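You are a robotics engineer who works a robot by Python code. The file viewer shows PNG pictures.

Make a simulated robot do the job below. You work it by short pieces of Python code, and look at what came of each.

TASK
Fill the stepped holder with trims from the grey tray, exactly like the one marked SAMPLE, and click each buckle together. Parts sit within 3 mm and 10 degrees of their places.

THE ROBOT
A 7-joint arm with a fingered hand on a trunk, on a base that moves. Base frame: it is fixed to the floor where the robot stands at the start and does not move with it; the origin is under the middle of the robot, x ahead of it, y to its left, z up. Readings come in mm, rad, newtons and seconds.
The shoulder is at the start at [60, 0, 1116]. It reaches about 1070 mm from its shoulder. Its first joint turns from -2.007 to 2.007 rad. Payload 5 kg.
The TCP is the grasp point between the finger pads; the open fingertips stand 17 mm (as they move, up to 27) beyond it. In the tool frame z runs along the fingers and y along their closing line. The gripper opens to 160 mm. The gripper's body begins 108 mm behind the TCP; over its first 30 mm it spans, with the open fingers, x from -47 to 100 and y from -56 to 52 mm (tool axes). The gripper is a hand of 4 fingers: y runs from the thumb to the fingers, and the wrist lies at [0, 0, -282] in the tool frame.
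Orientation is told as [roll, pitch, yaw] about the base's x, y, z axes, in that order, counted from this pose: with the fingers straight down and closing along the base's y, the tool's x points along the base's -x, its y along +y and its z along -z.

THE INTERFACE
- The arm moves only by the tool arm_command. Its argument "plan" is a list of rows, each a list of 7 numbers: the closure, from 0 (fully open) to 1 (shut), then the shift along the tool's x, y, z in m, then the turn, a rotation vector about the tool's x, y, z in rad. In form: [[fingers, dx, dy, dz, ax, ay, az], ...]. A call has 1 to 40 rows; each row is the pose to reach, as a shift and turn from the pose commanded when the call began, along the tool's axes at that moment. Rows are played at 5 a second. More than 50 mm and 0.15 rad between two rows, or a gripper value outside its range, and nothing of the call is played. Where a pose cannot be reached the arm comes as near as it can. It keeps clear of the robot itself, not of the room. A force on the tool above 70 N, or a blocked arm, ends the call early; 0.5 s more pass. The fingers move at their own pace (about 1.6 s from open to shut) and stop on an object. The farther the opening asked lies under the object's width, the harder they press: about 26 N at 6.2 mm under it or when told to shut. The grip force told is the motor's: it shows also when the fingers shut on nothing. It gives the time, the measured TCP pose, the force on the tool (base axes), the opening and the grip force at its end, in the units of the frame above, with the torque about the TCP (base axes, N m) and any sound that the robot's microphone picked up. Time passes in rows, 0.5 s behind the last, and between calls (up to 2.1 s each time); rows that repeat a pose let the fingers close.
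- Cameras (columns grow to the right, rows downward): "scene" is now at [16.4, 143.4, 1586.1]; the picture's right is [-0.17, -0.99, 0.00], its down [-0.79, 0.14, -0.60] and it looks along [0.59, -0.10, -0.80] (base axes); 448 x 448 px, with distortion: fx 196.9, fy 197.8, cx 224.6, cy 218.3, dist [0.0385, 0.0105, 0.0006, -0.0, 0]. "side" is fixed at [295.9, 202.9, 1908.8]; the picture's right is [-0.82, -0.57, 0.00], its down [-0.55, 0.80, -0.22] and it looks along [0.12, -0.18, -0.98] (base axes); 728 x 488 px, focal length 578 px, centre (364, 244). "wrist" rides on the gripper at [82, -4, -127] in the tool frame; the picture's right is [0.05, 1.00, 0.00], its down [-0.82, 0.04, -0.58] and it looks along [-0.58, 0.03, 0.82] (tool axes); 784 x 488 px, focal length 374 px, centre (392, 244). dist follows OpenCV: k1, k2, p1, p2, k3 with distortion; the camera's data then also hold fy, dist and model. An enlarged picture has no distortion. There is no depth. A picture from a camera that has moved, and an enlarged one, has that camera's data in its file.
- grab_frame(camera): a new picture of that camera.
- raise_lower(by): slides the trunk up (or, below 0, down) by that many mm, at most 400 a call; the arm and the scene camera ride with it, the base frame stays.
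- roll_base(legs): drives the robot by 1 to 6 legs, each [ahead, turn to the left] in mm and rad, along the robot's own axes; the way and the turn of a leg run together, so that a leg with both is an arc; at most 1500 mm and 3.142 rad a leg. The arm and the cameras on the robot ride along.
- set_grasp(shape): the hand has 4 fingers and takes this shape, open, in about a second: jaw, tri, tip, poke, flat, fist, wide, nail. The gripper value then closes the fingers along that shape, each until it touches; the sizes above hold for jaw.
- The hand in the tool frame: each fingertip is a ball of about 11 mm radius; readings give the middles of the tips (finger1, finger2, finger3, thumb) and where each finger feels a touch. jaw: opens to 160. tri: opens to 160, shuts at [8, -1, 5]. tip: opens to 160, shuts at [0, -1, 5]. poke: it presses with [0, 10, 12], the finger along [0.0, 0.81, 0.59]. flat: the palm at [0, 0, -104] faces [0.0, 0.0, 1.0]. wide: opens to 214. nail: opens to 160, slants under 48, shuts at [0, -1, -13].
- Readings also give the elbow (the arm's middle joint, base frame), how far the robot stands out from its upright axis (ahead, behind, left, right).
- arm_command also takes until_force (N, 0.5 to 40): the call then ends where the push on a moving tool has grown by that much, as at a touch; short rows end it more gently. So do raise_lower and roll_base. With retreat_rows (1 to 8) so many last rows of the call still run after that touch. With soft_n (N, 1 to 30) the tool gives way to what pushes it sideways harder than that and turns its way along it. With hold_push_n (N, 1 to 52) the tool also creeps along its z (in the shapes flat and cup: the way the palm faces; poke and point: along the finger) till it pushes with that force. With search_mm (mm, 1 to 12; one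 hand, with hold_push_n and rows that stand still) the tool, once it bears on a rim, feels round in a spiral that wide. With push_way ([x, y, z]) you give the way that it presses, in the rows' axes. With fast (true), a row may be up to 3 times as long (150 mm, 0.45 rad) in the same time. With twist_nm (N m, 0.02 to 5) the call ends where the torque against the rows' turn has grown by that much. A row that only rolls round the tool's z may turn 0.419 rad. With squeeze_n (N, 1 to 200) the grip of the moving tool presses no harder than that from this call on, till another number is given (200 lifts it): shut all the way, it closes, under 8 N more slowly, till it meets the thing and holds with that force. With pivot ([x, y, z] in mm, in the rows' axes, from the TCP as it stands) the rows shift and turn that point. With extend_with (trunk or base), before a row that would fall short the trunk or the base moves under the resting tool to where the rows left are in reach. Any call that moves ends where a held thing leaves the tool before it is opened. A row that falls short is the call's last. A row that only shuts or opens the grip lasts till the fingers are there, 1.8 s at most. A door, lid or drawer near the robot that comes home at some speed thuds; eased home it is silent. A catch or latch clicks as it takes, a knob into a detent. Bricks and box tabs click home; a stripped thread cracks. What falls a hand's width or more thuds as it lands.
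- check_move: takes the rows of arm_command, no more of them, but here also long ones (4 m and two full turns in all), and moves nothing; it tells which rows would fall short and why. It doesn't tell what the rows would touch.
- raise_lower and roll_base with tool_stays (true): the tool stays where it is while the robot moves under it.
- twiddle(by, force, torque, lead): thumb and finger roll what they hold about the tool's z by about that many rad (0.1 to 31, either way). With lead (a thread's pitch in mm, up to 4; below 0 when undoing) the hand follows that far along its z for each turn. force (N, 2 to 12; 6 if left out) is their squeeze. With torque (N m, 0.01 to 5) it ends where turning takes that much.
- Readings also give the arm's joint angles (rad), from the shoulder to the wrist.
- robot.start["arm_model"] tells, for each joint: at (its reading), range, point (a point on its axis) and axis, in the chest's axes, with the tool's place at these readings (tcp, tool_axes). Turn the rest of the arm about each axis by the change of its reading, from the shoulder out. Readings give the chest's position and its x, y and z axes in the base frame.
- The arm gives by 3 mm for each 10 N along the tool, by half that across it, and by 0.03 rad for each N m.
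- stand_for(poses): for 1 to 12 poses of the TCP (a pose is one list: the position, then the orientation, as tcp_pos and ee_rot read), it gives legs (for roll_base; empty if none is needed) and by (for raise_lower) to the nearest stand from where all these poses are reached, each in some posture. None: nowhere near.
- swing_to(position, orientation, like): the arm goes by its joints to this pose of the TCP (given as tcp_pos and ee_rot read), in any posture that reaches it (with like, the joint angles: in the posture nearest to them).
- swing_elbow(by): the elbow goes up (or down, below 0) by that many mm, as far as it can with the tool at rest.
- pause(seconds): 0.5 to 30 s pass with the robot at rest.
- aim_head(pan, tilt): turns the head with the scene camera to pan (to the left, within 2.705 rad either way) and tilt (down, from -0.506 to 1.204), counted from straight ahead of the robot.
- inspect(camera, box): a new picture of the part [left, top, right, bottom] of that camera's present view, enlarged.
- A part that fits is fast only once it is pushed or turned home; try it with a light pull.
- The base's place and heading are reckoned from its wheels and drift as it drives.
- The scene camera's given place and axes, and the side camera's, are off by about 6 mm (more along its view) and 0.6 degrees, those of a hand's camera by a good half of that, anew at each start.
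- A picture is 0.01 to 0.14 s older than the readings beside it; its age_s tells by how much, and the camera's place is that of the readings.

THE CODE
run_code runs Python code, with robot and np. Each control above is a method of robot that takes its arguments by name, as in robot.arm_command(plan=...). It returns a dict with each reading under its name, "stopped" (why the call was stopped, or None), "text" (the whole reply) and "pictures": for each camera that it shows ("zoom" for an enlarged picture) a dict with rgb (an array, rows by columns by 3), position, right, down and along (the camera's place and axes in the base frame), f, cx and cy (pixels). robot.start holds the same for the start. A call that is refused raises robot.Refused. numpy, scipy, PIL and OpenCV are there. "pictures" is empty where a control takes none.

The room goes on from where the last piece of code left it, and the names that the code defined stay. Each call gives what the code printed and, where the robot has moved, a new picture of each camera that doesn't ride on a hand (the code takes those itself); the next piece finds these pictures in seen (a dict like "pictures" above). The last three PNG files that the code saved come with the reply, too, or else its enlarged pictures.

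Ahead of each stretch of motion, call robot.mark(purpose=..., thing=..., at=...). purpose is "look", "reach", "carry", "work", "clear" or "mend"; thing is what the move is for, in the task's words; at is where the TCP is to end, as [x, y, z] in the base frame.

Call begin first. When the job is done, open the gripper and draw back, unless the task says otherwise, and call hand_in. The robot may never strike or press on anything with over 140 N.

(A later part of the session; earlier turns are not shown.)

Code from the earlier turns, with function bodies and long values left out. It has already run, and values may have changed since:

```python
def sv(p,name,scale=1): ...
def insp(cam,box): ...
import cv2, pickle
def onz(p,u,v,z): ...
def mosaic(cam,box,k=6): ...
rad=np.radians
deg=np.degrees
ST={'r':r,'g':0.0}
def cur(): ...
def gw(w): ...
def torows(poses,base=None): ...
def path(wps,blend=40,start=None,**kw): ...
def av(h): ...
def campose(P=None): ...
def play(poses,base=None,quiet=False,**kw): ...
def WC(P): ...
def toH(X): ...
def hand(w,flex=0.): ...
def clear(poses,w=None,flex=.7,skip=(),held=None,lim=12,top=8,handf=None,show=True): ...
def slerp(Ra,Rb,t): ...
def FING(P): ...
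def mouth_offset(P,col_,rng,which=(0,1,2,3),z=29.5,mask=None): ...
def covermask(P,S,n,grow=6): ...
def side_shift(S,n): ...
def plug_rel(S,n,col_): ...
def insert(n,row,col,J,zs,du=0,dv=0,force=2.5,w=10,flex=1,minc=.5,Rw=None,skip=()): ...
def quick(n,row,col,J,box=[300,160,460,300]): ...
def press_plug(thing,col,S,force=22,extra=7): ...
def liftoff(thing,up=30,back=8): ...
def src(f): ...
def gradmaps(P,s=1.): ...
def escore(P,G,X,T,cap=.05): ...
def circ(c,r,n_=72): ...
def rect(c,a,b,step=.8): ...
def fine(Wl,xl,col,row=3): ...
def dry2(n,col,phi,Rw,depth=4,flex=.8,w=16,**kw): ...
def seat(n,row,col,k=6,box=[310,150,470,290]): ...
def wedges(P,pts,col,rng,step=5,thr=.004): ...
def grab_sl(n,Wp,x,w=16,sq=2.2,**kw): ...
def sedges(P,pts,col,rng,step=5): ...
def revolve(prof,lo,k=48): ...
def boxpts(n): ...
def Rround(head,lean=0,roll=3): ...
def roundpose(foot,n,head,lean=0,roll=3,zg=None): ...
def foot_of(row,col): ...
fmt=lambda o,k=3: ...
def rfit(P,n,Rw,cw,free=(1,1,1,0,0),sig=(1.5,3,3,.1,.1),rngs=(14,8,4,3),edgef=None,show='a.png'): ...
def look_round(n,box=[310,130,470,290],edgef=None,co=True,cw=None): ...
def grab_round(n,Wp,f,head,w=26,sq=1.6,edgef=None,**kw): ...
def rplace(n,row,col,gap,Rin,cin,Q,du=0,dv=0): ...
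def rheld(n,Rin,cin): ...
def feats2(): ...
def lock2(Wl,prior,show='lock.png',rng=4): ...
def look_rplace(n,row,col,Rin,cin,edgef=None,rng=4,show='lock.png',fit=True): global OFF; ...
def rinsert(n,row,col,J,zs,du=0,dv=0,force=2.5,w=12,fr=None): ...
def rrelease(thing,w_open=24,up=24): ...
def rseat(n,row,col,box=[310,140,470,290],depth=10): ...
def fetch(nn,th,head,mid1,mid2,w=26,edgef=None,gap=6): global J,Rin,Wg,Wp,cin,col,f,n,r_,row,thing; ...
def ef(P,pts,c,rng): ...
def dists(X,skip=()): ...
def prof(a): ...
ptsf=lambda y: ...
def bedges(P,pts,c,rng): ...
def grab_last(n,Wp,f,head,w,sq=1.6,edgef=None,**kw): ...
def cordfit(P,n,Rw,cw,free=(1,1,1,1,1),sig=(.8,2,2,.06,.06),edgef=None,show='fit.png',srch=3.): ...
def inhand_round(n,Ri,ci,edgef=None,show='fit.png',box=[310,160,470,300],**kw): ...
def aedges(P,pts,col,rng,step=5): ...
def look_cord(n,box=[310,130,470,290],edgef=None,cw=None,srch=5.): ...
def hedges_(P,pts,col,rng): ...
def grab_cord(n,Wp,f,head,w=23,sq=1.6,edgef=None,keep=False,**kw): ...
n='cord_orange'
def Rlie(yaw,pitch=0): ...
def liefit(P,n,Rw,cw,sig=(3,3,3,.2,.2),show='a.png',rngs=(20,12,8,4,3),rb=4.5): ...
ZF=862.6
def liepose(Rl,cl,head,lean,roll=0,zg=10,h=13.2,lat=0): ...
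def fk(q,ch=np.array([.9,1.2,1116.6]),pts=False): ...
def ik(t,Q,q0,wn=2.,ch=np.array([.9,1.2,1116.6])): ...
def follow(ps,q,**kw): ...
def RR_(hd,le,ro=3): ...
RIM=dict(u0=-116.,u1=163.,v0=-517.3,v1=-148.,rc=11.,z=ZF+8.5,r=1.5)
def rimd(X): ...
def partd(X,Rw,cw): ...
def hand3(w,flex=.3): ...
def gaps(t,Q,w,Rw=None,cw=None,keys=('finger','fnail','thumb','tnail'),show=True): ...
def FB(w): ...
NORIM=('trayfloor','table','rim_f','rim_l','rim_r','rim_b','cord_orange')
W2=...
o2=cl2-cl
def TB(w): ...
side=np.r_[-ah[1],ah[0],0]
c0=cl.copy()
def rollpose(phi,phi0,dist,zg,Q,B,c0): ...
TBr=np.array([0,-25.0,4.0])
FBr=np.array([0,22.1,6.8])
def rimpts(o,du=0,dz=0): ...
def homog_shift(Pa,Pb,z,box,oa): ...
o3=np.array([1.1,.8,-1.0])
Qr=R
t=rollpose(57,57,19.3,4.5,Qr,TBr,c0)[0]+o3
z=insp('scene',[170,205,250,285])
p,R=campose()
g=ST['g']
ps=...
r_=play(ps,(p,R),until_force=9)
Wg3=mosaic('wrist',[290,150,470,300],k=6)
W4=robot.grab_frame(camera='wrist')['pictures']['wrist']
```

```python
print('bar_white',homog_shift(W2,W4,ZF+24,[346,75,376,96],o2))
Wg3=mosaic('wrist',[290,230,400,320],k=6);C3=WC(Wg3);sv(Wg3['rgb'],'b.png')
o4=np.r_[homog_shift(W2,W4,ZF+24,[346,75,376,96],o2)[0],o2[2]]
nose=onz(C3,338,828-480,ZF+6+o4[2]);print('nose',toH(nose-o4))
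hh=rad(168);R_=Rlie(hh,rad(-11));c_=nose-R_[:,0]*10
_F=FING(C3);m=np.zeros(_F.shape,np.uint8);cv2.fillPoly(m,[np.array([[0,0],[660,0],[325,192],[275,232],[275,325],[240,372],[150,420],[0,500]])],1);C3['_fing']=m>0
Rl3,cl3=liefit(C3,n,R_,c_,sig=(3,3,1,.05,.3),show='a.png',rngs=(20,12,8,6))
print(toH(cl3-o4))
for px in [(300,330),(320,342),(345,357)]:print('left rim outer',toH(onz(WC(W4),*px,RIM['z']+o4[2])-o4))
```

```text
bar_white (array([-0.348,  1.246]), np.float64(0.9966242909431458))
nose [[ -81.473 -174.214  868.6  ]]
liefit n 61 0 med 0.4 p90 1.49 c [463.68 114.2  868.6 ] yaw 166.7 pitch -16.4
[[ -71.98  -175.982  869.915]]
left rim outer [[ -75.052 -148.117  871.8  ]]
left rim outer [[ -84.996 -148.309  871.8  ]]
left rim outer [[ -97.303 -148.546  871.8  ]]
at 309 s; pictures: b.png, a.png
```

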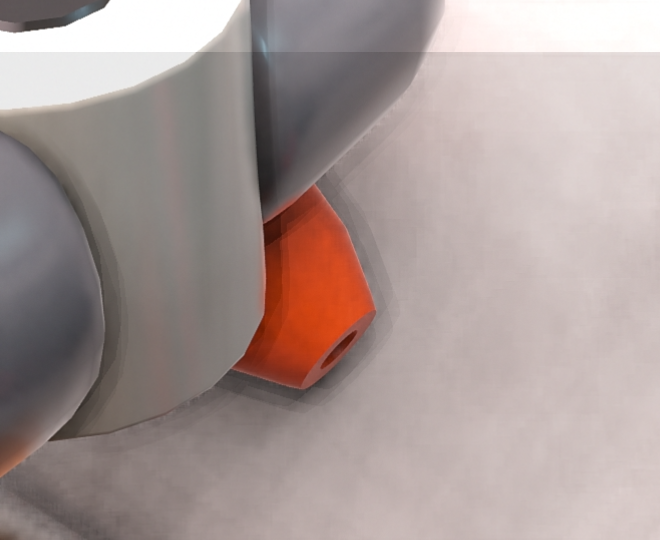

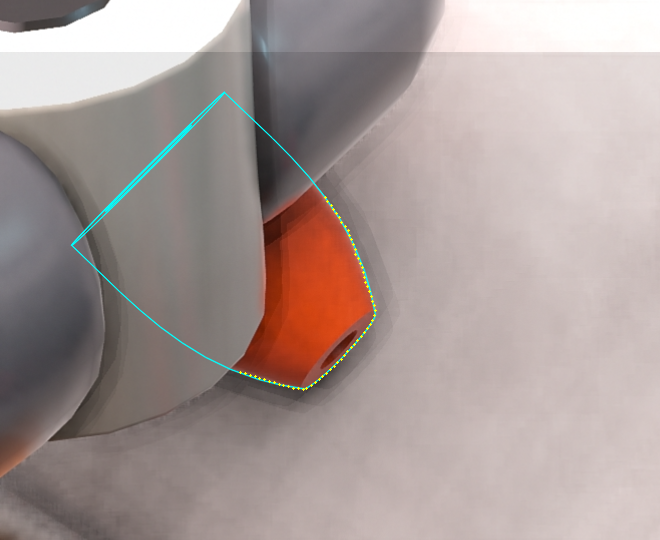

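```python
RIM.update(v1=-149.7)
_h3=hand3
def hand3(w,flex=.3):
    Hd=_h3(w,flex);k=(w-44)/2;a=np.linspace(0,2*np.pi,24,endpoint=False)
    for key,y,z,r,hl in(('finger',46+k*.85,-17,10.2,10.5),('thumb',-47-k*.85,-21,12.1,12)):
        Hd[key]=np.vstack([Hd[key],np.c_[np.full(24,-hl),y+r*np.cos(a),z+r*np.sin(a),np.full(24,.3)]])
    return Hd
cl4=cl3-o4;cl4[2]=ZF+7.9;y4=np.arctan2(Rl3[1,0],Rl3[0,0])
def coneroll(s,Rc=34.):
    apex=cl4+av(y4)*Rc;y=y4-s/Rc;return Rlie(y,rad(-12)),apex-av(y)*Rc,deg(y)
p,R=campose()
for s in(8,12,16,20,24):
    R_,c_,y=coneroll(s);t,Q=liepose(R_,c_,y-180,53,0,zg=10,h=14.3)
    print(s,toH(c_).round(1),round(y-180),robot.check_move(plan=torows([(p+[0,0,10],R,.85),(t+[0,0,20],Q,.85),(t,Q,.85)],(p,R)))['text'].split('fingertips at')[0].strip()[:100]);gaps(t,Q,20,R_,c_)
for hd in(-25,-32,-40):
    R_,c_,y=coneroll(0);Q=Rround(hd,53,0);b=c_+av(y4-np.pi/2)*18+av(y4)*1.5;b[2]=ZF+22;t=b-Q@TBr
    print(hd,toH(b).round(1),robot.check_move(plan=torows([(p+[0,0,10],R,.85),(t+[0,0,14],Q,.85),(t,Q,.85)],(p,R)))['text'].split('fingertips at')[0].strip()[:100]);gaps(t,Q,24,R_,c_);clear([(t,Q,0)],w=24,flex=.3,skip=NORIM)
```

```text
8 [[ -74.2 -183.6  870.5]] -27 would fall short: row 3 (row 3: joint 4 at its end (1 is at the shoulder); short by 10.0 mm and 0.03
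    thumb/rim -2.4, tnail/floor 0.4, fnail/floor 1.0, thumb/floor 2.5, finger/floor 3.0, thumb/part 3.0, finger/part 3.3
12 [[ -76.  -187.2  870.5]] -34 every row is in reach
    thumb/rim -0.5, tnail/floor 0.4, fnail/floor 1.0, thumb/floor 2.5, finger/floor 3.0, thumb/part 3.0, finger/part 3.3, finger/rim 3.6
16 [[ -78.2 -190.5  870.5]] -40 every row is in reach
    tnail/floor 0.4, fnail/floor 1.0, thumb/rim 1.6, finger/rim 2.4, thumb/floor 2.5, finger/floor 3.0, thumb/part 3.0, finger/part 3.3
20 [[ -80.8 -193.6  870.5]] -47 every row is in reach
    tnail/floor 0.4, finger/rim 0.6, fnail/floor 1.0, thumb/floor 2.5, thumb/rim 2.8, finger/floor 3.0, thumb/part 3.0, finger/part 3.3
24 [[ -83.7 -196.3  870.5]] -54 every row is in reach
    finger/rim -1.2, tnail/floor 0.4, fnail/floor 1.0, thumb/floor 2.5, finger/floor 3.0, thumb/part 3.0, finger/part 3.3, thumb/rim 4.3
-25 [[ -70.4 -158.   884.6]] would fall short: row 2, 3 (row 2: joint 4 at its end (1 is at the shoulder); short by 1.0 mm and 0.
    thumb/rim 1.2, thumb/part 2.3, tnail/rim 2.5
  clear: > 12
-32 [[ -70.4 -158.   884.6]] every row is in reach
    thumb/rim 1.2, thumb/part 2.3, tnail/rim 3.1
  clear: > 12
-40 [[ -70.4 -158.   884.6]] every row is in reach
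    thumb/rim 1.2, thumb/part 2.3, tnail/rim 3.8
  clear: > 12
at 309 s; pictures: scene, side
```

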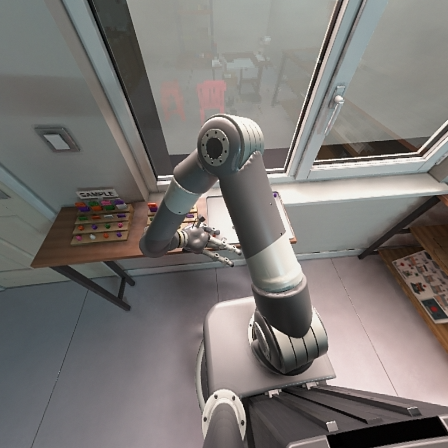

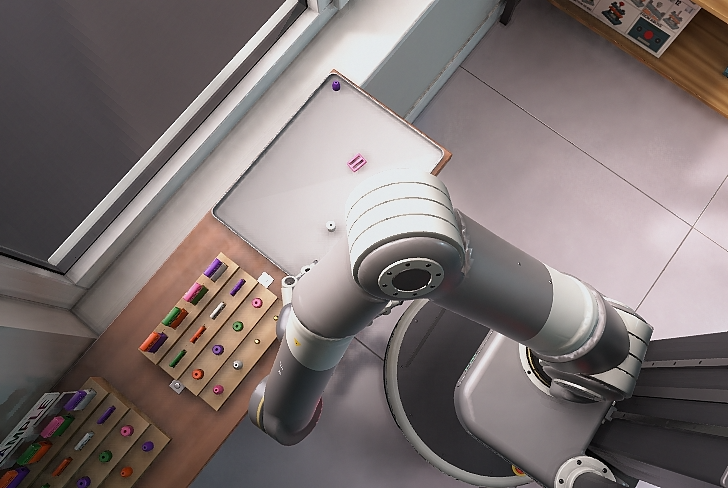

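```python
o4[2]=-.5
R_,c_,y=coneroll(0);Q=Rround(-35,53,0);b=c_+av(y4-np.pi/2)*18+av(y4)*1.5;b[2]=ZF+22;t=b-Q@TBr+o4
p,R=campose();g=ST['g']
ps=path([(p+[0,0,13],slerp(R,Q,.12)),(t+[0,0,14],Q)],start=(p,R,g),vmax=34,v0=7,v1=5,blend=16)
for q,Q_,_ in ps:print((q-p).round(1),end='');gaps(q-o4,Q_,24,R_,c_)
oo=clear(ps,flex=.5,skip=NORIM);c=robot.check_move(plan=torows(ps,(p,R)))['text'].split('fingertips at')[0].strip();print(len(ps),c)
if c.startswith('every'):
    robot.mark(purpose='mend',thing='orange cord end',at=list(map(float,t)));r_=play(ps,(p,R))
    Wg3=mosaic('wrist',[310,160,470,300],k=6);C3=WC(Wg3);Rl5,cl5=liefit(C3,n,R_,c_+o4,show='a.png');print(toH(cl5-o4))
    W4=robot.grab_frame(camera='wrist')['pictures']['wrist'];sv(W4['rgb'],'b.png')
```

```text
[0.  0.  8.4]    
[ 0.4  2.8 12.5]    
[ 1.1  7.2 11.7]    
[ 1.7 11.7 10.9]    tnail/part 6.0
[ 2.4 16.1 10.1]    
[ 2.9 19.6  9.5]    
[ 3.2 21.3  9.2]    
  clear: > 12
7 every row is in reach
time_s: 310.7 | tcp_pos: [452.0, 114.1, 901.2] | ee_rot: [-0.005, 0.929, 2.527] | wrist_force: [-0.1, 0.6, 0.7] | ft_torque: [0.0, 0.04, 0.02] | width: 22.5 | grip_force: 0.1 | fingertips: [[29.4, 123.0, -12.5], [-0.7, 22.1, 7.4], [-29.7, 124.8, -14.7], [-0.7, -23.8, 4.8]] | joint angles: [-0.056, 0.651, 0.852, 2.499, 1.962, -1.644, 1.812] | joints allow a turn about the tool's z of: [1.222, -5.411]
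   rows 7 miss [2.6  0.69 0.69] [ 0.01 -0.29  0.02] stopped None
liefit n 111 0 med 0.27 p90 1.32 c [461.63 112.32 869.56] yaw 164.6 pitch -10.8
[[ -73.909 -177.978  870.056]]
at 311 s; pictures: scene, side, a.png, b.png
```

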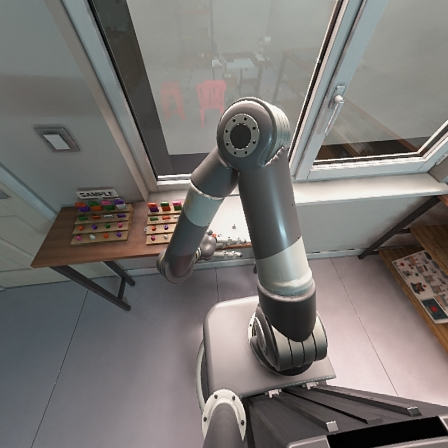

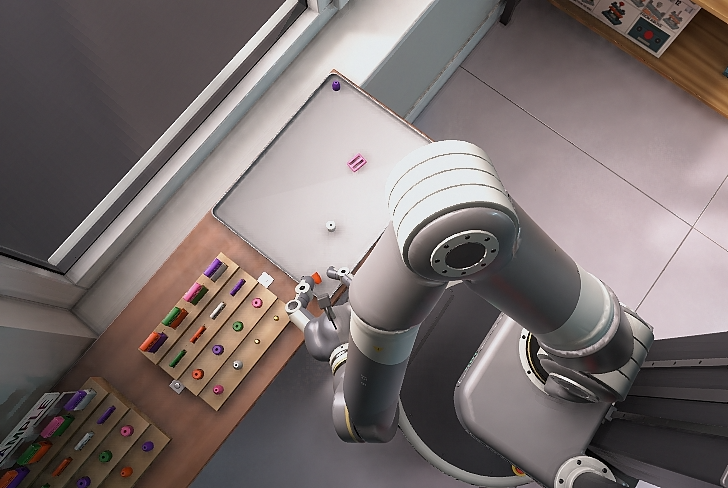

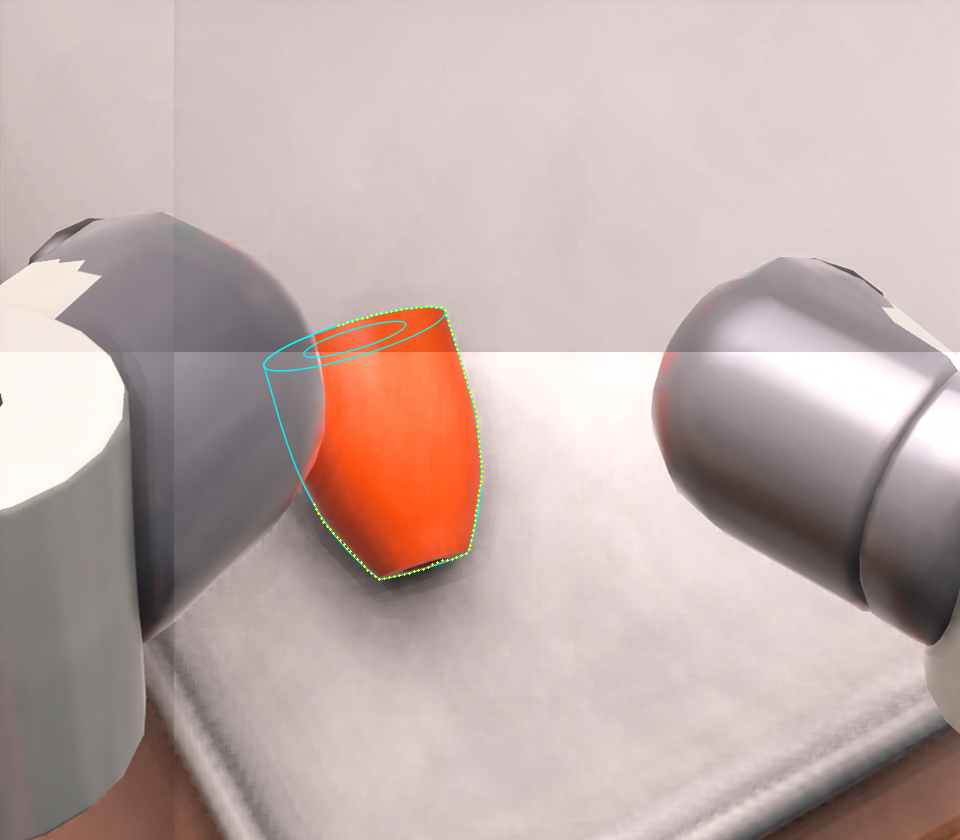

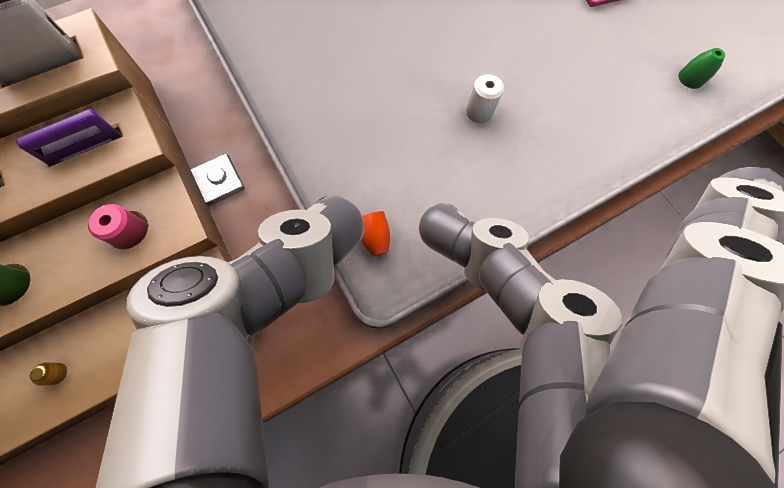

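```python
d5=homog_shift(W2,W4,ZF+24,[346,75,376,96],o2);print(d5)
Wl=mosaic('wrist',[0,20,260,440],k=3);ol=lock2(Wl,np.r_[d5[0],0],show=None,rng=3)
o5=np.r_[d5[0],-.5]
for px in[(148,690),(225,835)]:print('left outer',toH(onz(C3,*px,RIM['z']+o5[2])-o5))
for px in[(760,838),(940,730)]:print('front outer',toH(onz(C3,*px,RIM['z']+o5[2])-o5))
cl4=cl5-o5;cl4[2]=ZF+7.9;y4=np.arctan2(Rl5[1,0],Rl5[0,0]);print(toH(cl4))
```

```text
(array([-0.317, -0.313]), np.float64(0.9795067310333252))
lock2 n 136 score 0.92 off [-1.92 -0.43  0.27]
left outer [[ -83.029 -149.481  871.8  ]]
left outer [[ -96.404 -149.458  871.8  ]]
front outer [[-117.33  -186.253  871.8  ]]
front outer [[-117.032 -203.583  871.8  ]]
[[ -74.036 -176.424  870.5  ]]
at 311 s; pictures: 1929_zoom.png, 1930_zoom.png, 1931_zoom.png
```

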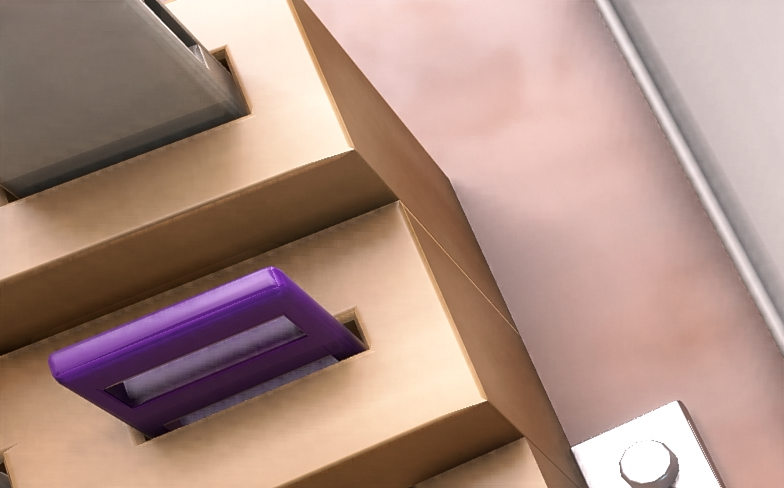

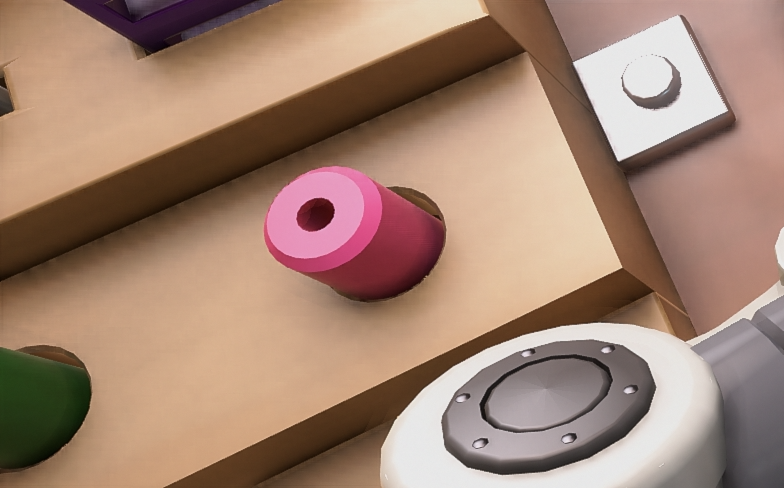

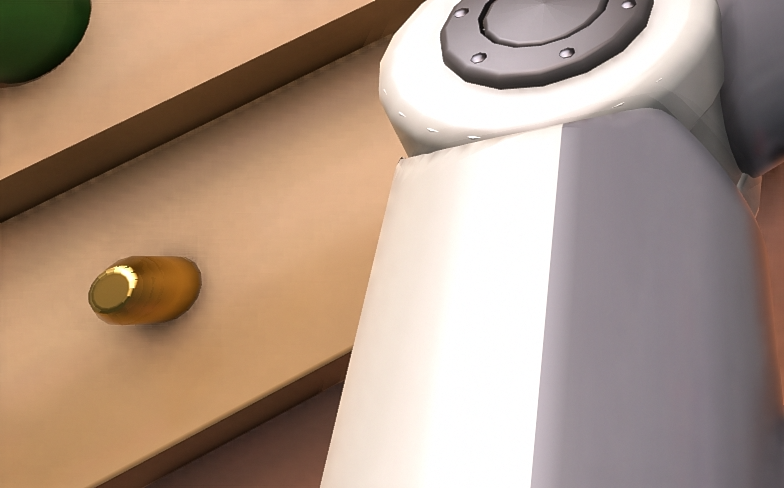

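```python
RIM.update(v1=-151.,u0=-115.7);TBr=np.array([0,-24.3,4.3])
p,R=campose();g=ST['g'];ps=[]
for s,h,lat in[(0,29,19.5),(0,24.2,18.5),(0,22.6,16),(2.5,21.6,15.3),(6,20.2,16.2),(9.5,18.7,17.3),(13,17.5,18),(15,17.2,18.2)]:
    R_,c_,y=coneroll(s,41);Q=slerp(R,Rround(-39,53,-1),s/15);b=c_+av(rad(y-90))*lat+av(rad(y))*1.5;b[2]=ZF+h;t=b-Q@TBr
    print(s,round(y),toH(b).round(1),end='');gaps(t,Q,23,R_,c_);ps.append((t+o5,Q,g))
oo=clear(ps,flex=.5,skip=NORIM);c=robot.check_move(plan=torows(ps,(p,R)))['text'].split('fingertips at')[0].strip();print(len(ps),c,p,ps[0][0])
if c.startswith('every'):
    robot.mark(purpose='mend',thing='orange cord end',at=list(map(float,ps[-1][0])));r_=play(ps,(p,R),until_force=4)
    Wg3=mosaic('wrist',[310,160,470,300],k=6);C3=WC(Wg3);sv(Wg3['rgb'],'a.png')
```

```text
0 165 [[ -71.5 -157.   891.6]]    
0 165 [[ -71.7 -158.   886.8]]    thumb/rim 2.5, tnail/rim 3.7, thumb/part 4.4
0 165 [[ -72.2 -160.5  885.2]]    thumb/part 1.5, thumb/rim 2.3, tnail/rim 4.5
2.5 161 [[ -72.  -163.7  884.2]]    thumb/part 0.3, thumb/rim 3.0
6 156 [[ -71.5 -166.5  882.8]]    thumb/part 0.2, thumb/rim 3.1, finger/rim 5.3, tnail/floor 5.7, fnail/floor 5.9
9.5 151 [[ -71.1 -169.1  881.3]]    thumb/part 0.3, thumb/rim 3.2, finger/rim 3.7, tnail/floor 4.2, fnail/floor 4.3
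13 146 [[ -71.  -172.2  880.1]]    thumb/part 0.3, finger/rim 2.2, fnail/floor 2.9, tnail/floor 3.0, thumb/rim 3.5, finger/floor 4.9, thumb/floor 5.1
15 144 [[ -71.1 -174.1  879.8]]    thumb/part 0.3, finger/rim 1.6, fnail/floor 2.5, tnail/floor 2.7, thumb/rim 4.3, finger/floor 4.5, thumb/floor 4.8
  clear: > 12
8 every row is in reach [448.634 111.634 901.918] [448.581 113.607 893.653]
time_s: 312.9 | tcp_pos: [448.5, 100.5, 881.0] | ee_rot: [-0.029, 0.923, 2.436] | wrist_force: [0.7, 0.3, 1.7] | ft_torque: [-0.02, 0.02, -0.02] | width: 22.5 | grip_force: 0.0 | fingertips: [[29.4, 123.0, -12.5], [-0.7, 22.1, 7.4], [-29.7, 124.8, -14.7], [-0.7, -23.8, 4.8]] | touch: [-, [-9.3, 35.6, -0.9], -, -] | joint angles: [-0.079, 0.709, 0.794, 2.485, 1.958, -1.66, 1.899] | joints allow a turn about the tool's z of: [1.222, -5.411]
   rows 8 miss [ 1.79  2.81 -0.46] [ 0.07  0.08 -0.1 ] stopped None
at 313 s; pictures: scene, side, a.png
```

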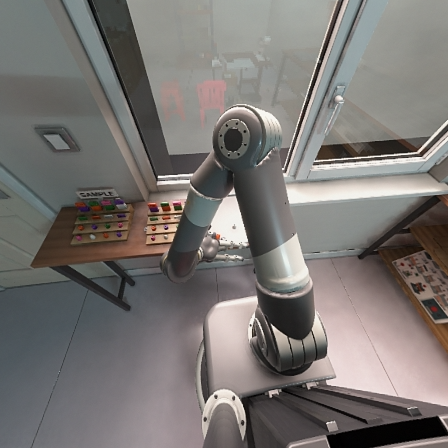

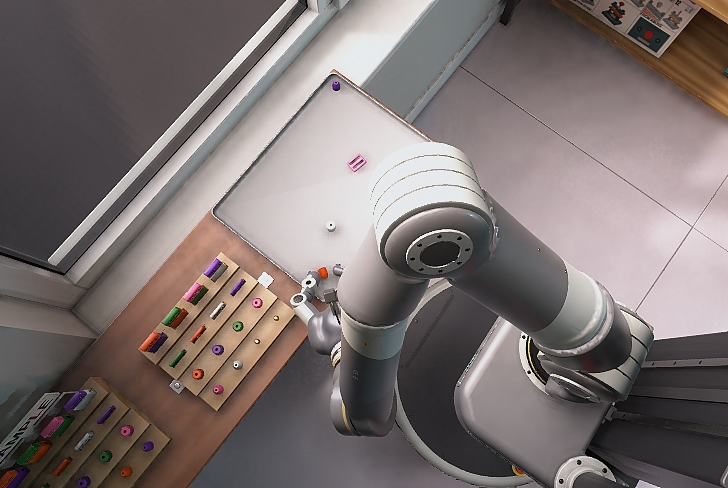

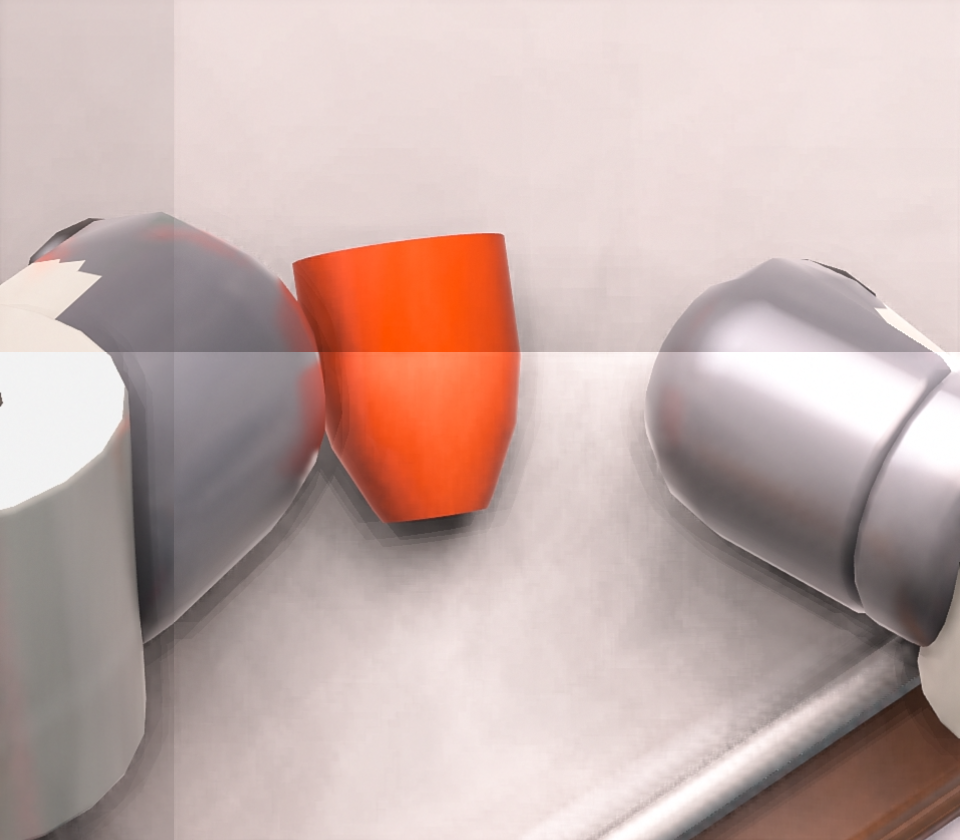

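```python
R_,c_,y=coneroll(13,41);Rl6,cl6=liefit(C3,n,R_,c_+o5,show='a.png')
p,R=campose(Wg3);print('in tool',((cl6-p)@R).round(2),(R.T@Rl6[:,0]).round(3))
W5_=robot.grab_frame(camera='wrist')['pictures']['wrist'];d6=homog_shift(W2,W5_,ZF+24,[346,75,376,96],o2);print(d6)
o6=np.r_[d6[0],cl6[2]-ZF-7.9];print('o6',o6)
for px in[(660,838),(915,690)]:print('front outer',toH(onz(C3,*px,RIM['z']+o6[2])-o6))
print('part',toH(cl6-o6),'touch',toH(p+R@np.array([-9.3,35.6,-.9])-o6)-[0,0,ZF])
gaps(p-o6,R,23,Rl6,cl6-o6)
for nm,B in(('thumb',TBr),('finger',FBr)):print(nm,toH(p+R@B-o6)-[0,0,ZF],((p+R@B-cl6)@Rl6).round(1))
```

```text
liefit n 135 0 med 0.26 p90 1.5 c [457.43  97.83 869.49] yaw 151.6 pitch -19.9
in tool [-3.83 -5.61 13.39] [-0.826  0.18  -0.534]
(array([0.119, 0.78 ]), np.float64(0.9782236218452454))
o6 [ 0.119  0.78  -1.007]
front outer [[-115.956 -187.727  871.8  ]]
front outer [[-117.326 -209.002  871.8  ]]
part [[ -77.696 -192.271  870.5  ]] touch [[-113.647 -217.313   11.503]]
    thumb/part 0.8, finger/rim 1.3, fnail/floor 2.1, tnail/floor 2.2, thumb/rim 4.1, finger/floor 4.1, thumb/floor 4.3
thumb [[ -70.938 -174.299   16.727]] [ -1.7 -18.9   9.3]
finger [[ -96.265 -213.194   14.49 ]] [ 5.3 27.   8.3]
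at 313 s; pictures: a.png
```

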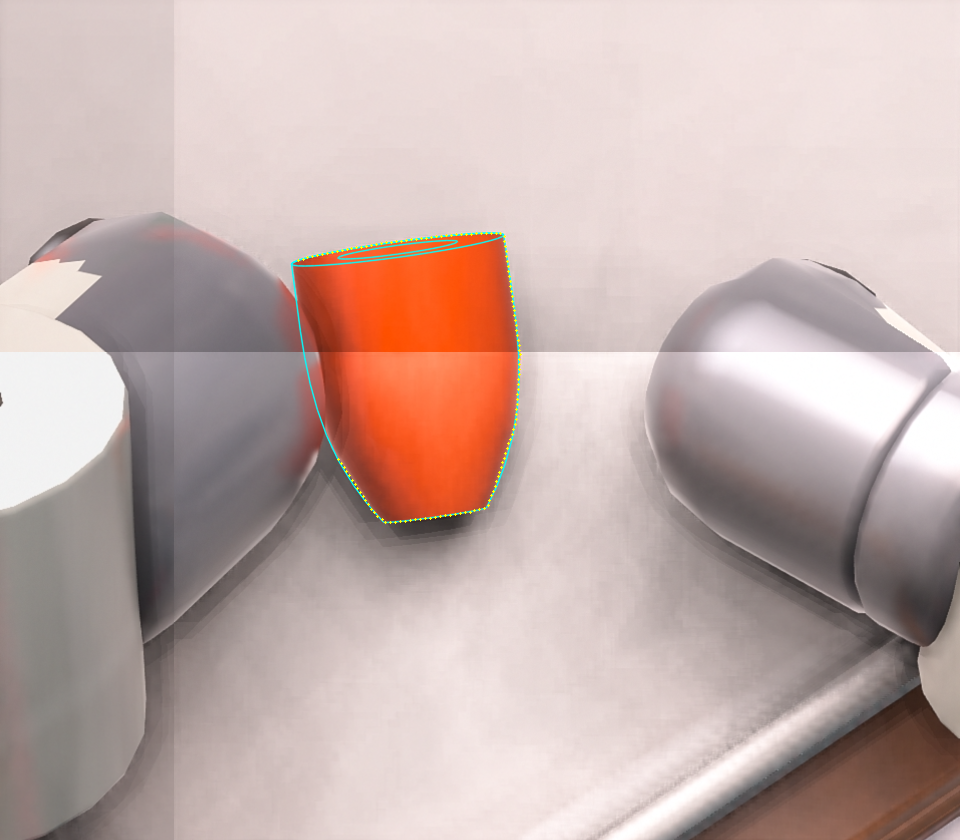

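```python
w=19;k=(w-24)/2;TBw=TBr-[0,k,0];FBw=FBr+[0,k,0];c6=cl6
Q=Rround(-35.5,53,-.5);mid=(TBw+FBw)/2
def linepose(Q,Rl,cl,zg,h,lat,mid,zf):
    g_=cl+Rl[:,0]*(zg-10);m=g_+Rl[:,2]*((zf+h-g_[2])/Rl[2,2])+Rl[:,1]*lat;return m-Q@mid
t=linepose(Q,Rl6,cl6,9,14.,.2,mid,ZF+o6[2]);print(p,t)
for nm,B in(('thumb',TBw),('finger',FBw)):print(nm,toH(t+Q@B-o6)-[0,0,ZF],((t+Q@B-cl6)@Rl6).round(1))
gaps(t-o6,Q,18.3,Rl6,cl6-o6)
g=gw(w);t0=t.copy();t0[2]=p[2]+.3
ps=[(p+(t0-p)*.6,slerp(R,Q,.5),g),(t0,Q,g),(t+[0,0,.9],Q,g),(t,Q,g),(t-[0,0,.8],Q,g)]
c=robot.check_move(plan=torows(ps,(p,R)))['text'].split('fingertips at')[0].strip();print(len(ps),c)
if c.startswith('every'):
    robot.mark(purpose='mend',thing='orange cord end',at=list(map(float,t)));r_=play(ps,(p,R),until_force=2)
    Wg3=mosaic('wrist',[310,160,470,300],k=6);C3=WC(Wg3);Rl7,cl7=liefit(C3,n,Rl6,cl6,show='a.png');p,R=campose(Wg3);ft=np.array(r_['fingertips'])
    print('in tool',((cl7-p)@R).round(2),(R.T@Rl7[:,0]).round(3))
    for nm,B in(('thumb',TBw),('finger',FBw)):print(nm,((p+R@B-cl7)@Rl7).round(1))
```

```text
[447.285  98.615 880.53 ] [452.14   99.984 878.928]
thumb [[ -68.648 -173.748   14.938]] [ -2.8 -20.4   7. ]
finger [[ -88.86  -209.918   13.072]] [ 0.8 20.8  5.3]
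    tnail/floor 0.4, fnail/floor 0.7, thumb/part 1.5, thumb/rim 2.3, thumb/floor 2.5, finger/rim 2.5, finger/floor 2.7, finger/part 2.9
5 every row is in reach
time_s: 314.5 | tcp_pos: [452.7, 101.1, 881.8] | ee_rot: [-0.015, 0.928, 2.512] | wrist_force: [0.2, -0.2, 1.3] | ft_torque: [0.0, -0.02, -0.01] | width: 18.7 | grip_force: 0.1 | fingertips: [[30.4, 123.4, -13.5], [0.5, 19.2, 6.6], [-30.4, 121.8, -11.2], [0.5, -21.9, 3.6]] | touch: [-, -, -, [-8.2, -25.8, 18.4]] | joint angles: [-0.063, 0.705, 0.794, 2.51, 1.894, -1.653, 1.874] | joints allow a turn about the tool's z of: [1.222, -5.411] | stopped in row 5: the force on the tool changed by as much as was asked; the commanded pose now lies on the row's line, as far along as the tool got
   rows 5 miss [0.56 1.12 3.67] [-0.09 -0.15  0.11] stopped stopped in row 5: the force on the tool changed by as much as was asked; the commanded pose now lies on the row's line, as far along as the tool got
liefit n 145 0 med 0.32 p90 1.65 c [458.51  98.34 869.32] yaw 151.5 pitch -19.8
in tool [-5.41 -2.01 11.52] [-0.829  0.117 -0.546]
thumb [ -2.8 -19.7   8.8]
finger [ 0.6 21.6  7.1]
at 314 s; pictures: scene, side, a.png
```

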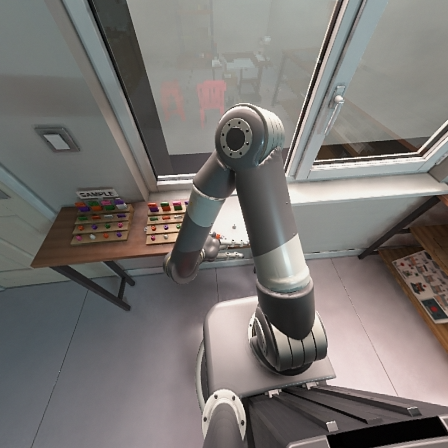

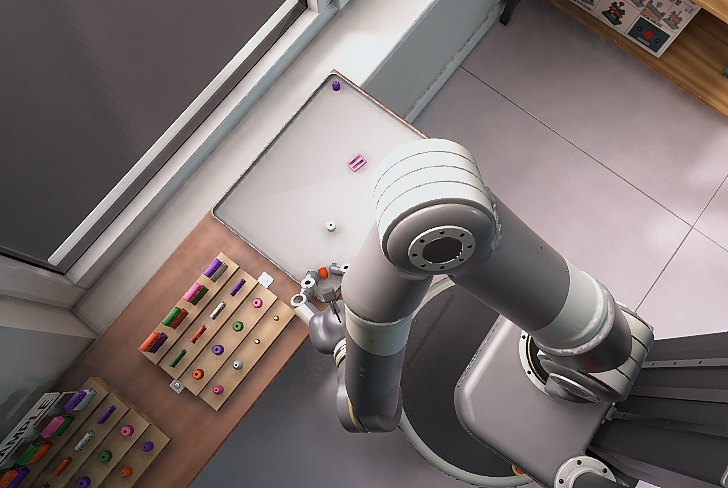

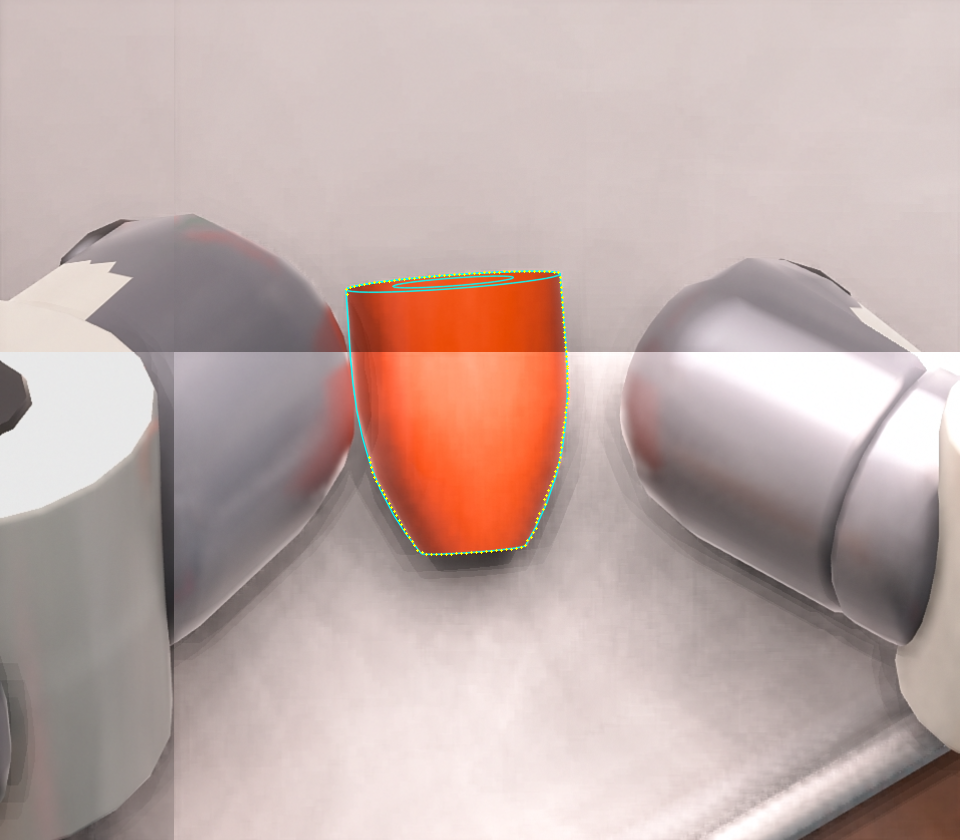

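```python
p,R=cur()
robot.mark(purpose='reach',thing='orange cord end',at=list(map(float,p)))
r_=play([(p,R,1.)],(p,R),squeeze_n=2.0)
def contact(r_):
    ft=np.array(r_['fingertips']);tc=r_.get('touch')
    if not(tc and tc[1] and tc[3]):print('touch',tc);return
    a=np.array(tc[1])-ft[1];b=np.array(tc[3])-ft[3];print('  d',a.round(1),b.round(1),'angles',deg(np.arctan2(np.hypot(a[0],a[2]),-a[1])).round(),deg(np.arctan2(np.hypot(b[0],b[2]),b[1])).round())
contact(r_)
Wg3=mosaic('wrist',[310,160,470,300],k=6);C3=WC(Wg3);Rl8,cl8=liefit(C3,n,Rl7,cl7,show='a.png');p,R=campose(Wg3);ft=np.array(r_['fingertips'])
print('in tool',((cl8-p)@R).round(2),(R.T@Rl8[:,0]).round(3))
for nm,B in(('thumb',ft[3]),('finger',ft[1])):print(nm,((p+R@B-cl8)@Rl8).round(1))
```

```text
time_s: 315.6 | tcp_pos: [452.9, 101.1, 881.8] | ee_rot: [-0.016, 0.929, 2.507] | wrist_force: [0.2, 0.3, 1.4] | mean force: [0.26, 0.09, 1.92] | ft_torque: [-0.01, -0.03, -0.01] | width: 10.3 | grip_force: 1.7 | fingertips: [[29.8, 116.0, -6.7], [0.4, 15.6, 6.1], [-29.8, 115.6, -7.6], [0.1, -17.2, 4.2]] | touch: [-, [-3.6, 7.7, 9.3], -, [-5.1, -13.7, 13.5]] | joint angles: [-0.063, 0.705, 0.794, 2.51, 1.894, -1.653, 1.874] | joints allow a turn about the tool's z of: [1.222, -5.411]
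   rows 1 miss [0.2 0.  0. ] [-0.01 -0.07 -0.24] stopped None
  d [-4.  -7.9  3.2] [-5.2  3.5  9.3] angles 33.0 72.0
liefit n 91 0 med 0.19 p90 1.02 c [458.1   97.39 869.56] yaw 150.6 pitch -18.9
in tool [-5.26 -0.95 11.33] [-0.822  0.103 -0.56 ]
thumb [ -2.1 -16.2   8.8]
finger [-0.  16.6  7.6]
at 316 s; pictures: scene, side, a.png
```

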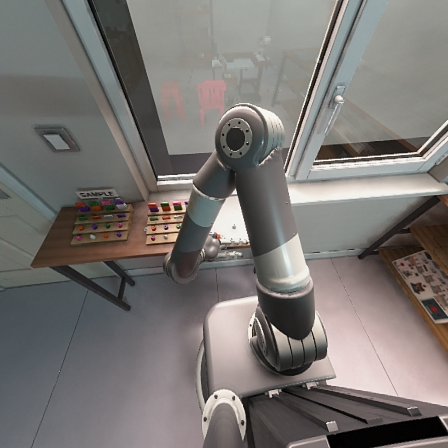

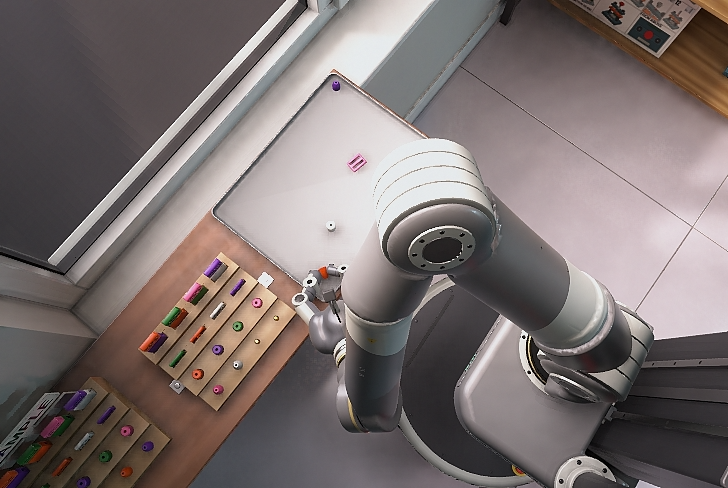

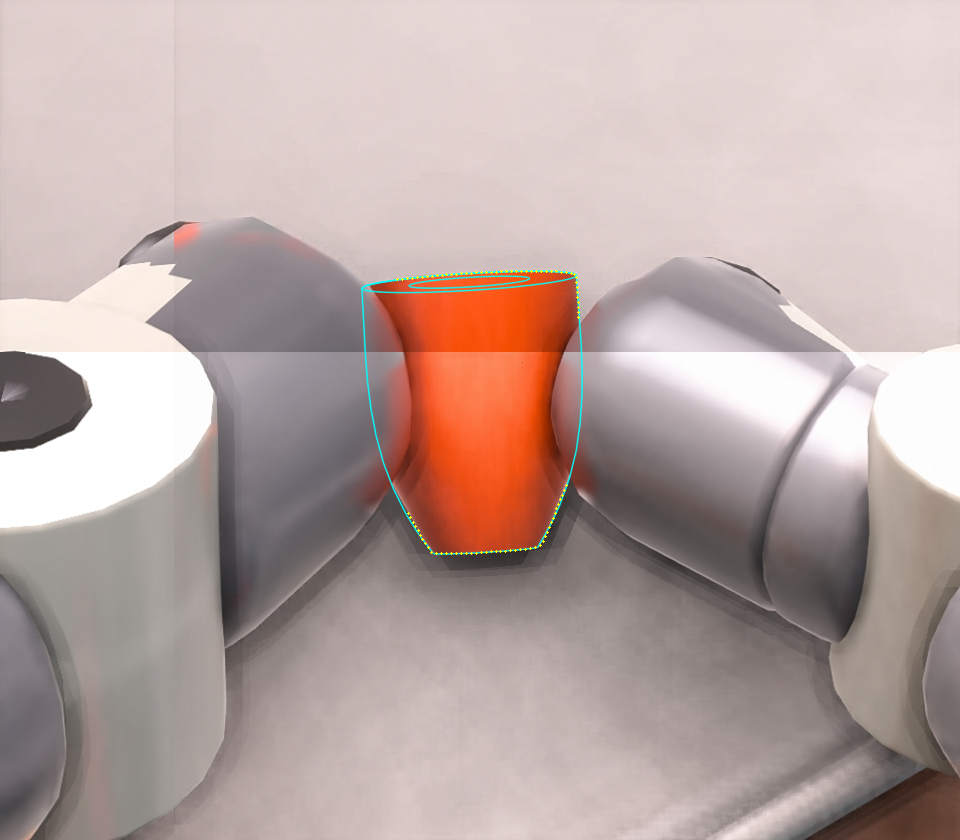

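```python
p,R=cur();c_in0=(cl8-campose(Wg3)[0])@campose(Wg3)[1];R_in0=campose(Wg3)[1].T@Rl8
robot.mark(purpose='mend',thing='orange cord end',at=list(map(float,p+[0,0,4])))
r_=play([(p+[0,0,1.5],R,1.),(p+[0,0,4],R,1.)],(p,R),squeeze_n=1.5);contact(r_)
Wg3=mosaic('wrist',[310,160,470,300],k=6);C3=WC(Wg3);p,R=campose(Wg3);Rl9,cl9=liefit(C3,n,R@R_in0,p+R@c_in0,show='a.png');ft=np.array(r_['fingertips'])
print('in tool',((cl9-p)@R).round(2),(R.T@Rl9[:,0]).round(3),'before',c_in0.round(2),R_in0[:,0].round(3))
for nm,B in(('thumb',ft[3]),('finger',ft[1])):print(nm,((p+R@B-cl9)@Rl9).round(1))
```

```text
time_s: 316.3 | tcp_pos: [453.6, 100.4, 885.4] | ee_rot: [-0.015, 0.928, 2.511] | wrist_force: [0.3, -0.6, -0.5] | ft_torque: [-0.01, 0.02, -0.02] | width: 10.3 | grip_force: 1.4 | fingertips: [[30.6, 117.4, -9.7], [0.4, 14.2, 6.8], [-30.0, 115.9, -7.1], [-0.1, -17.2, 3.8]] | touch: [-, [-1.8, 4.6, 7.7], -, [-1.9, -5.9, 7.4]] | joint angles: [-0.058, 0.693, 0.803, 2.512, 1.901, -1.646, 1.862] | joints allow a turn about the tool's z of: [1.222, -5.411]
   rows 2 miss [ 0.7 -0.7 -0.4] [0.01 0.07 0.18] stopped None
  d [-2.2 -9.6  0.9] [-1.8 11.3  3.6] angles 14.0 20.0
liefit n 81 0 med 0.05 p90 1.07 c [458.07  98.06 870.63] yaw 148.5 pitch -19.5
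in tool [-6.73 -1.06 13.71] [-0.83   0.07  -0.553] before [-5.26 -0.95 11.33] [-0.822  0.103 -0.56 ]
thumb [ -1.2 -16.2  11.8]
finger [-1.  15.3  9.8]
at 316 s; pictures: scene, side, a.png
```

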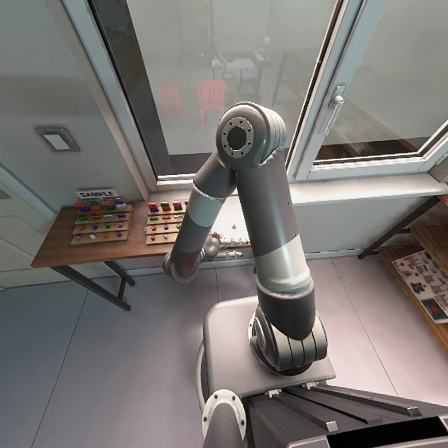

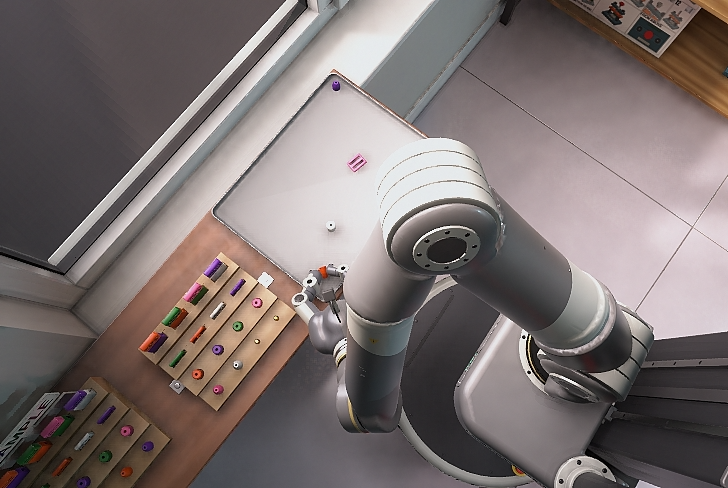

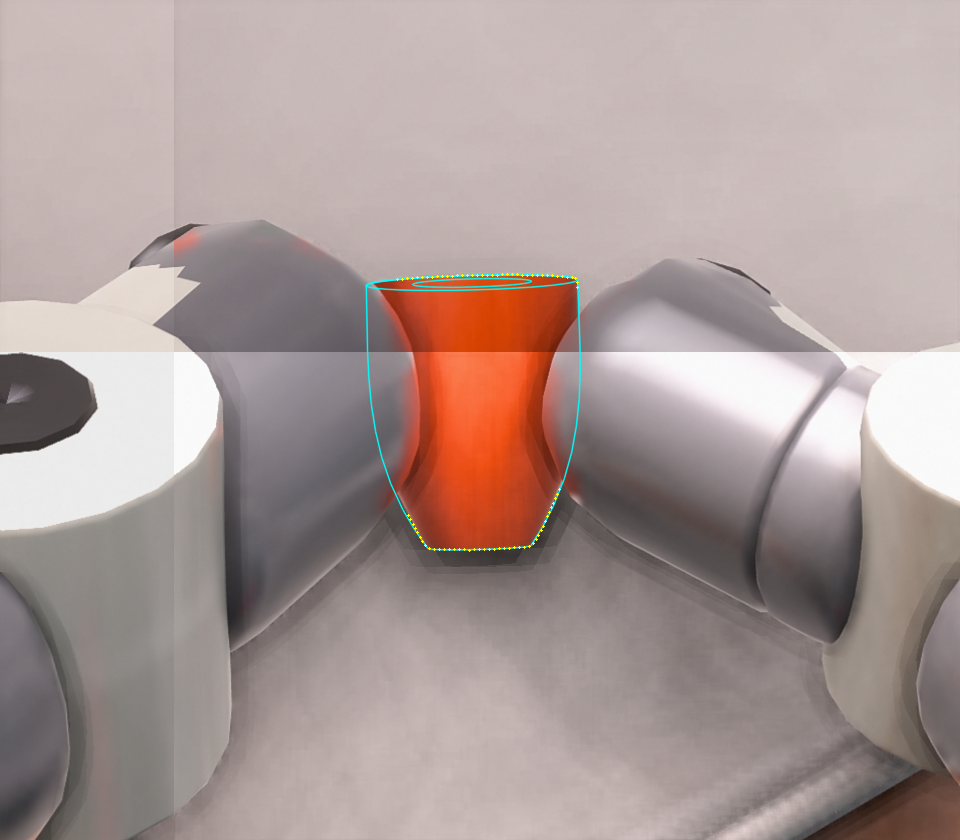

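```python
W6_=robot.grab_frame(camera='wrist')['pictures']['wrist'];d7=homog_shift(W2,W6_,ZF+24,[346,75,376,96],o2);print(d7)
o7=np.r_[d7[0],.5]
Wt=mosaic('wrist',[380,200,560,380],k=4);sv(Wt['rgb'],'a.png');Ct=WC(Wt)
_h4=hand3
def hand3(w,flex=.3):
    Hd=_h4(w,flex);k=(w-44)/2;yf,yt=32.2+k,-35-k;a=np.linspace(0,2*np.pi,24,endpoint=False)
    Hd['fnail']=np.array([[x_,yf-1.2-(z_-18)*.45,z_,.7] for x_ in(-6,-3,0,3,6) for z_ in(12,15,18)])
    Hd['tnail']=np.array([[x_,yt-3.2+(z_-19)*.45,z_,.7] for x_ in(-7.4,-4,0,4,7.4) for z_ in(13,16,18.5)])
    for key,y,z,r,hl in(('finger',46+k*.85,-17,10.2,10.5),('thumb',-47-k*.85,-21,12.1,12),('finger',57+k*.45,-54,12,12),('thumb',-63-k*.45,-56,15,14)):
        Hd[key]=np.vstack([Hd[key]]+[np.c_[np.full(24,s*hl),y+r*np.cos(a),z+r*np.sin(a),np.full(24,.3)] for s in(-1,1)])
    return Hd
hand_old=hand;RIMK=('finger','fnail','thumb','tnail','idle+','idle-','palm','camera')
cP=cl8-o7;cP[2]=ZF+8.25;RP_=Rlie(rad(149.5),rad(-19.5));print(toH(cP))
def lowpinch(Rl,cl,head,lean,zg,w=17,roll=None):
    Hd=hand3(w);k=(w-44)/2;F,T=np.array([0,32.2+k,6.3]),np.array([0,-35-k,4.2])
    def low(Q,keys):return min((Hd[k_][:,:3]@Q[2]-Hd[k_][:,3]).min() for k_ in keys)
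    if roll is None:
        rs=np.arange(-6,3,.25);roll=rs[np.argmin([abs(low(Rround(head,lean,r),('finger','fnail'))-low(Rround(head,lean,r),('thumb','tnail'))) for r in rs])]
    Q=Rround(head,lean,roll);mid=(F+T)/2+[0,.9,0];h=Q[2]@mid-low(Q,('finger','fnail','thumb','tnail'));t=linepose(Q,Rl,cl,zg,h,0,mid,ZF)
    return t,Q,roll,(t+Q@mid-cl)@Rl[:,2]
for lean in(53,58,62,66):
  for zg in(4,6.5):
    t,Q,ro,e=lowpinch(RP_,cP,-35,lean,zg);o_=gaps(t,Q,17,keys=RIMK,show=False)
    print(lean,zg,'roll',ro,'e',e.round(1),{k[0]:round(float(v),1) for k,v in o_.items() if k[1]=='rim' and v<5},'idle-',toH(t+Q@np.array([-30,121,-11])).round(0))
```

```text
(array([0.441, 2.026]), np.float64(0.9742763042449951))
[[ -77.249 -193.929  870.85 ]]
53 4 roll -2.0 e 3.7 {'finger': 3.7, 'thumb': 3.9} idle- [[-163. -283.  858.]]
53 6.5 roll -2.0 e 4.6 {'finger': 2.6, 'thumb': 3.5} idle- [[-165. -282.  858.]]
58 4 roll -2.0 e 3.1 {'finger': 1.8, 'thumb': 1.8} idle- [[-162. -284.  855.]]
58 6.5 roll -2.0 e 4.0 {'finger': 0.8, 'thumb': 1.4} idle- [[-164. -282.  855.]]
62 4 roll -2.0 e 2.5 {'finger': 0.0, 'thumb': -0.1} idle- [[-160. -284.  852.]]
62 6.5 roll -2.0 e 3.4 {'finger': -1.0, 'thumb': 0.1} idle- [[-163. -283.  852.]]
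66 4 roll -2.0 e 1.8 {'finger': -1.6, 'thumb': -1.8} idle- [[-159. -285.  850.]]
66 6.5 roll -2.0 e 2.7 {'finger': -2.3, 'thumb': -1.7} idle- [[-161. -284.  850.]]
at 316 s; pictures: a.png
```

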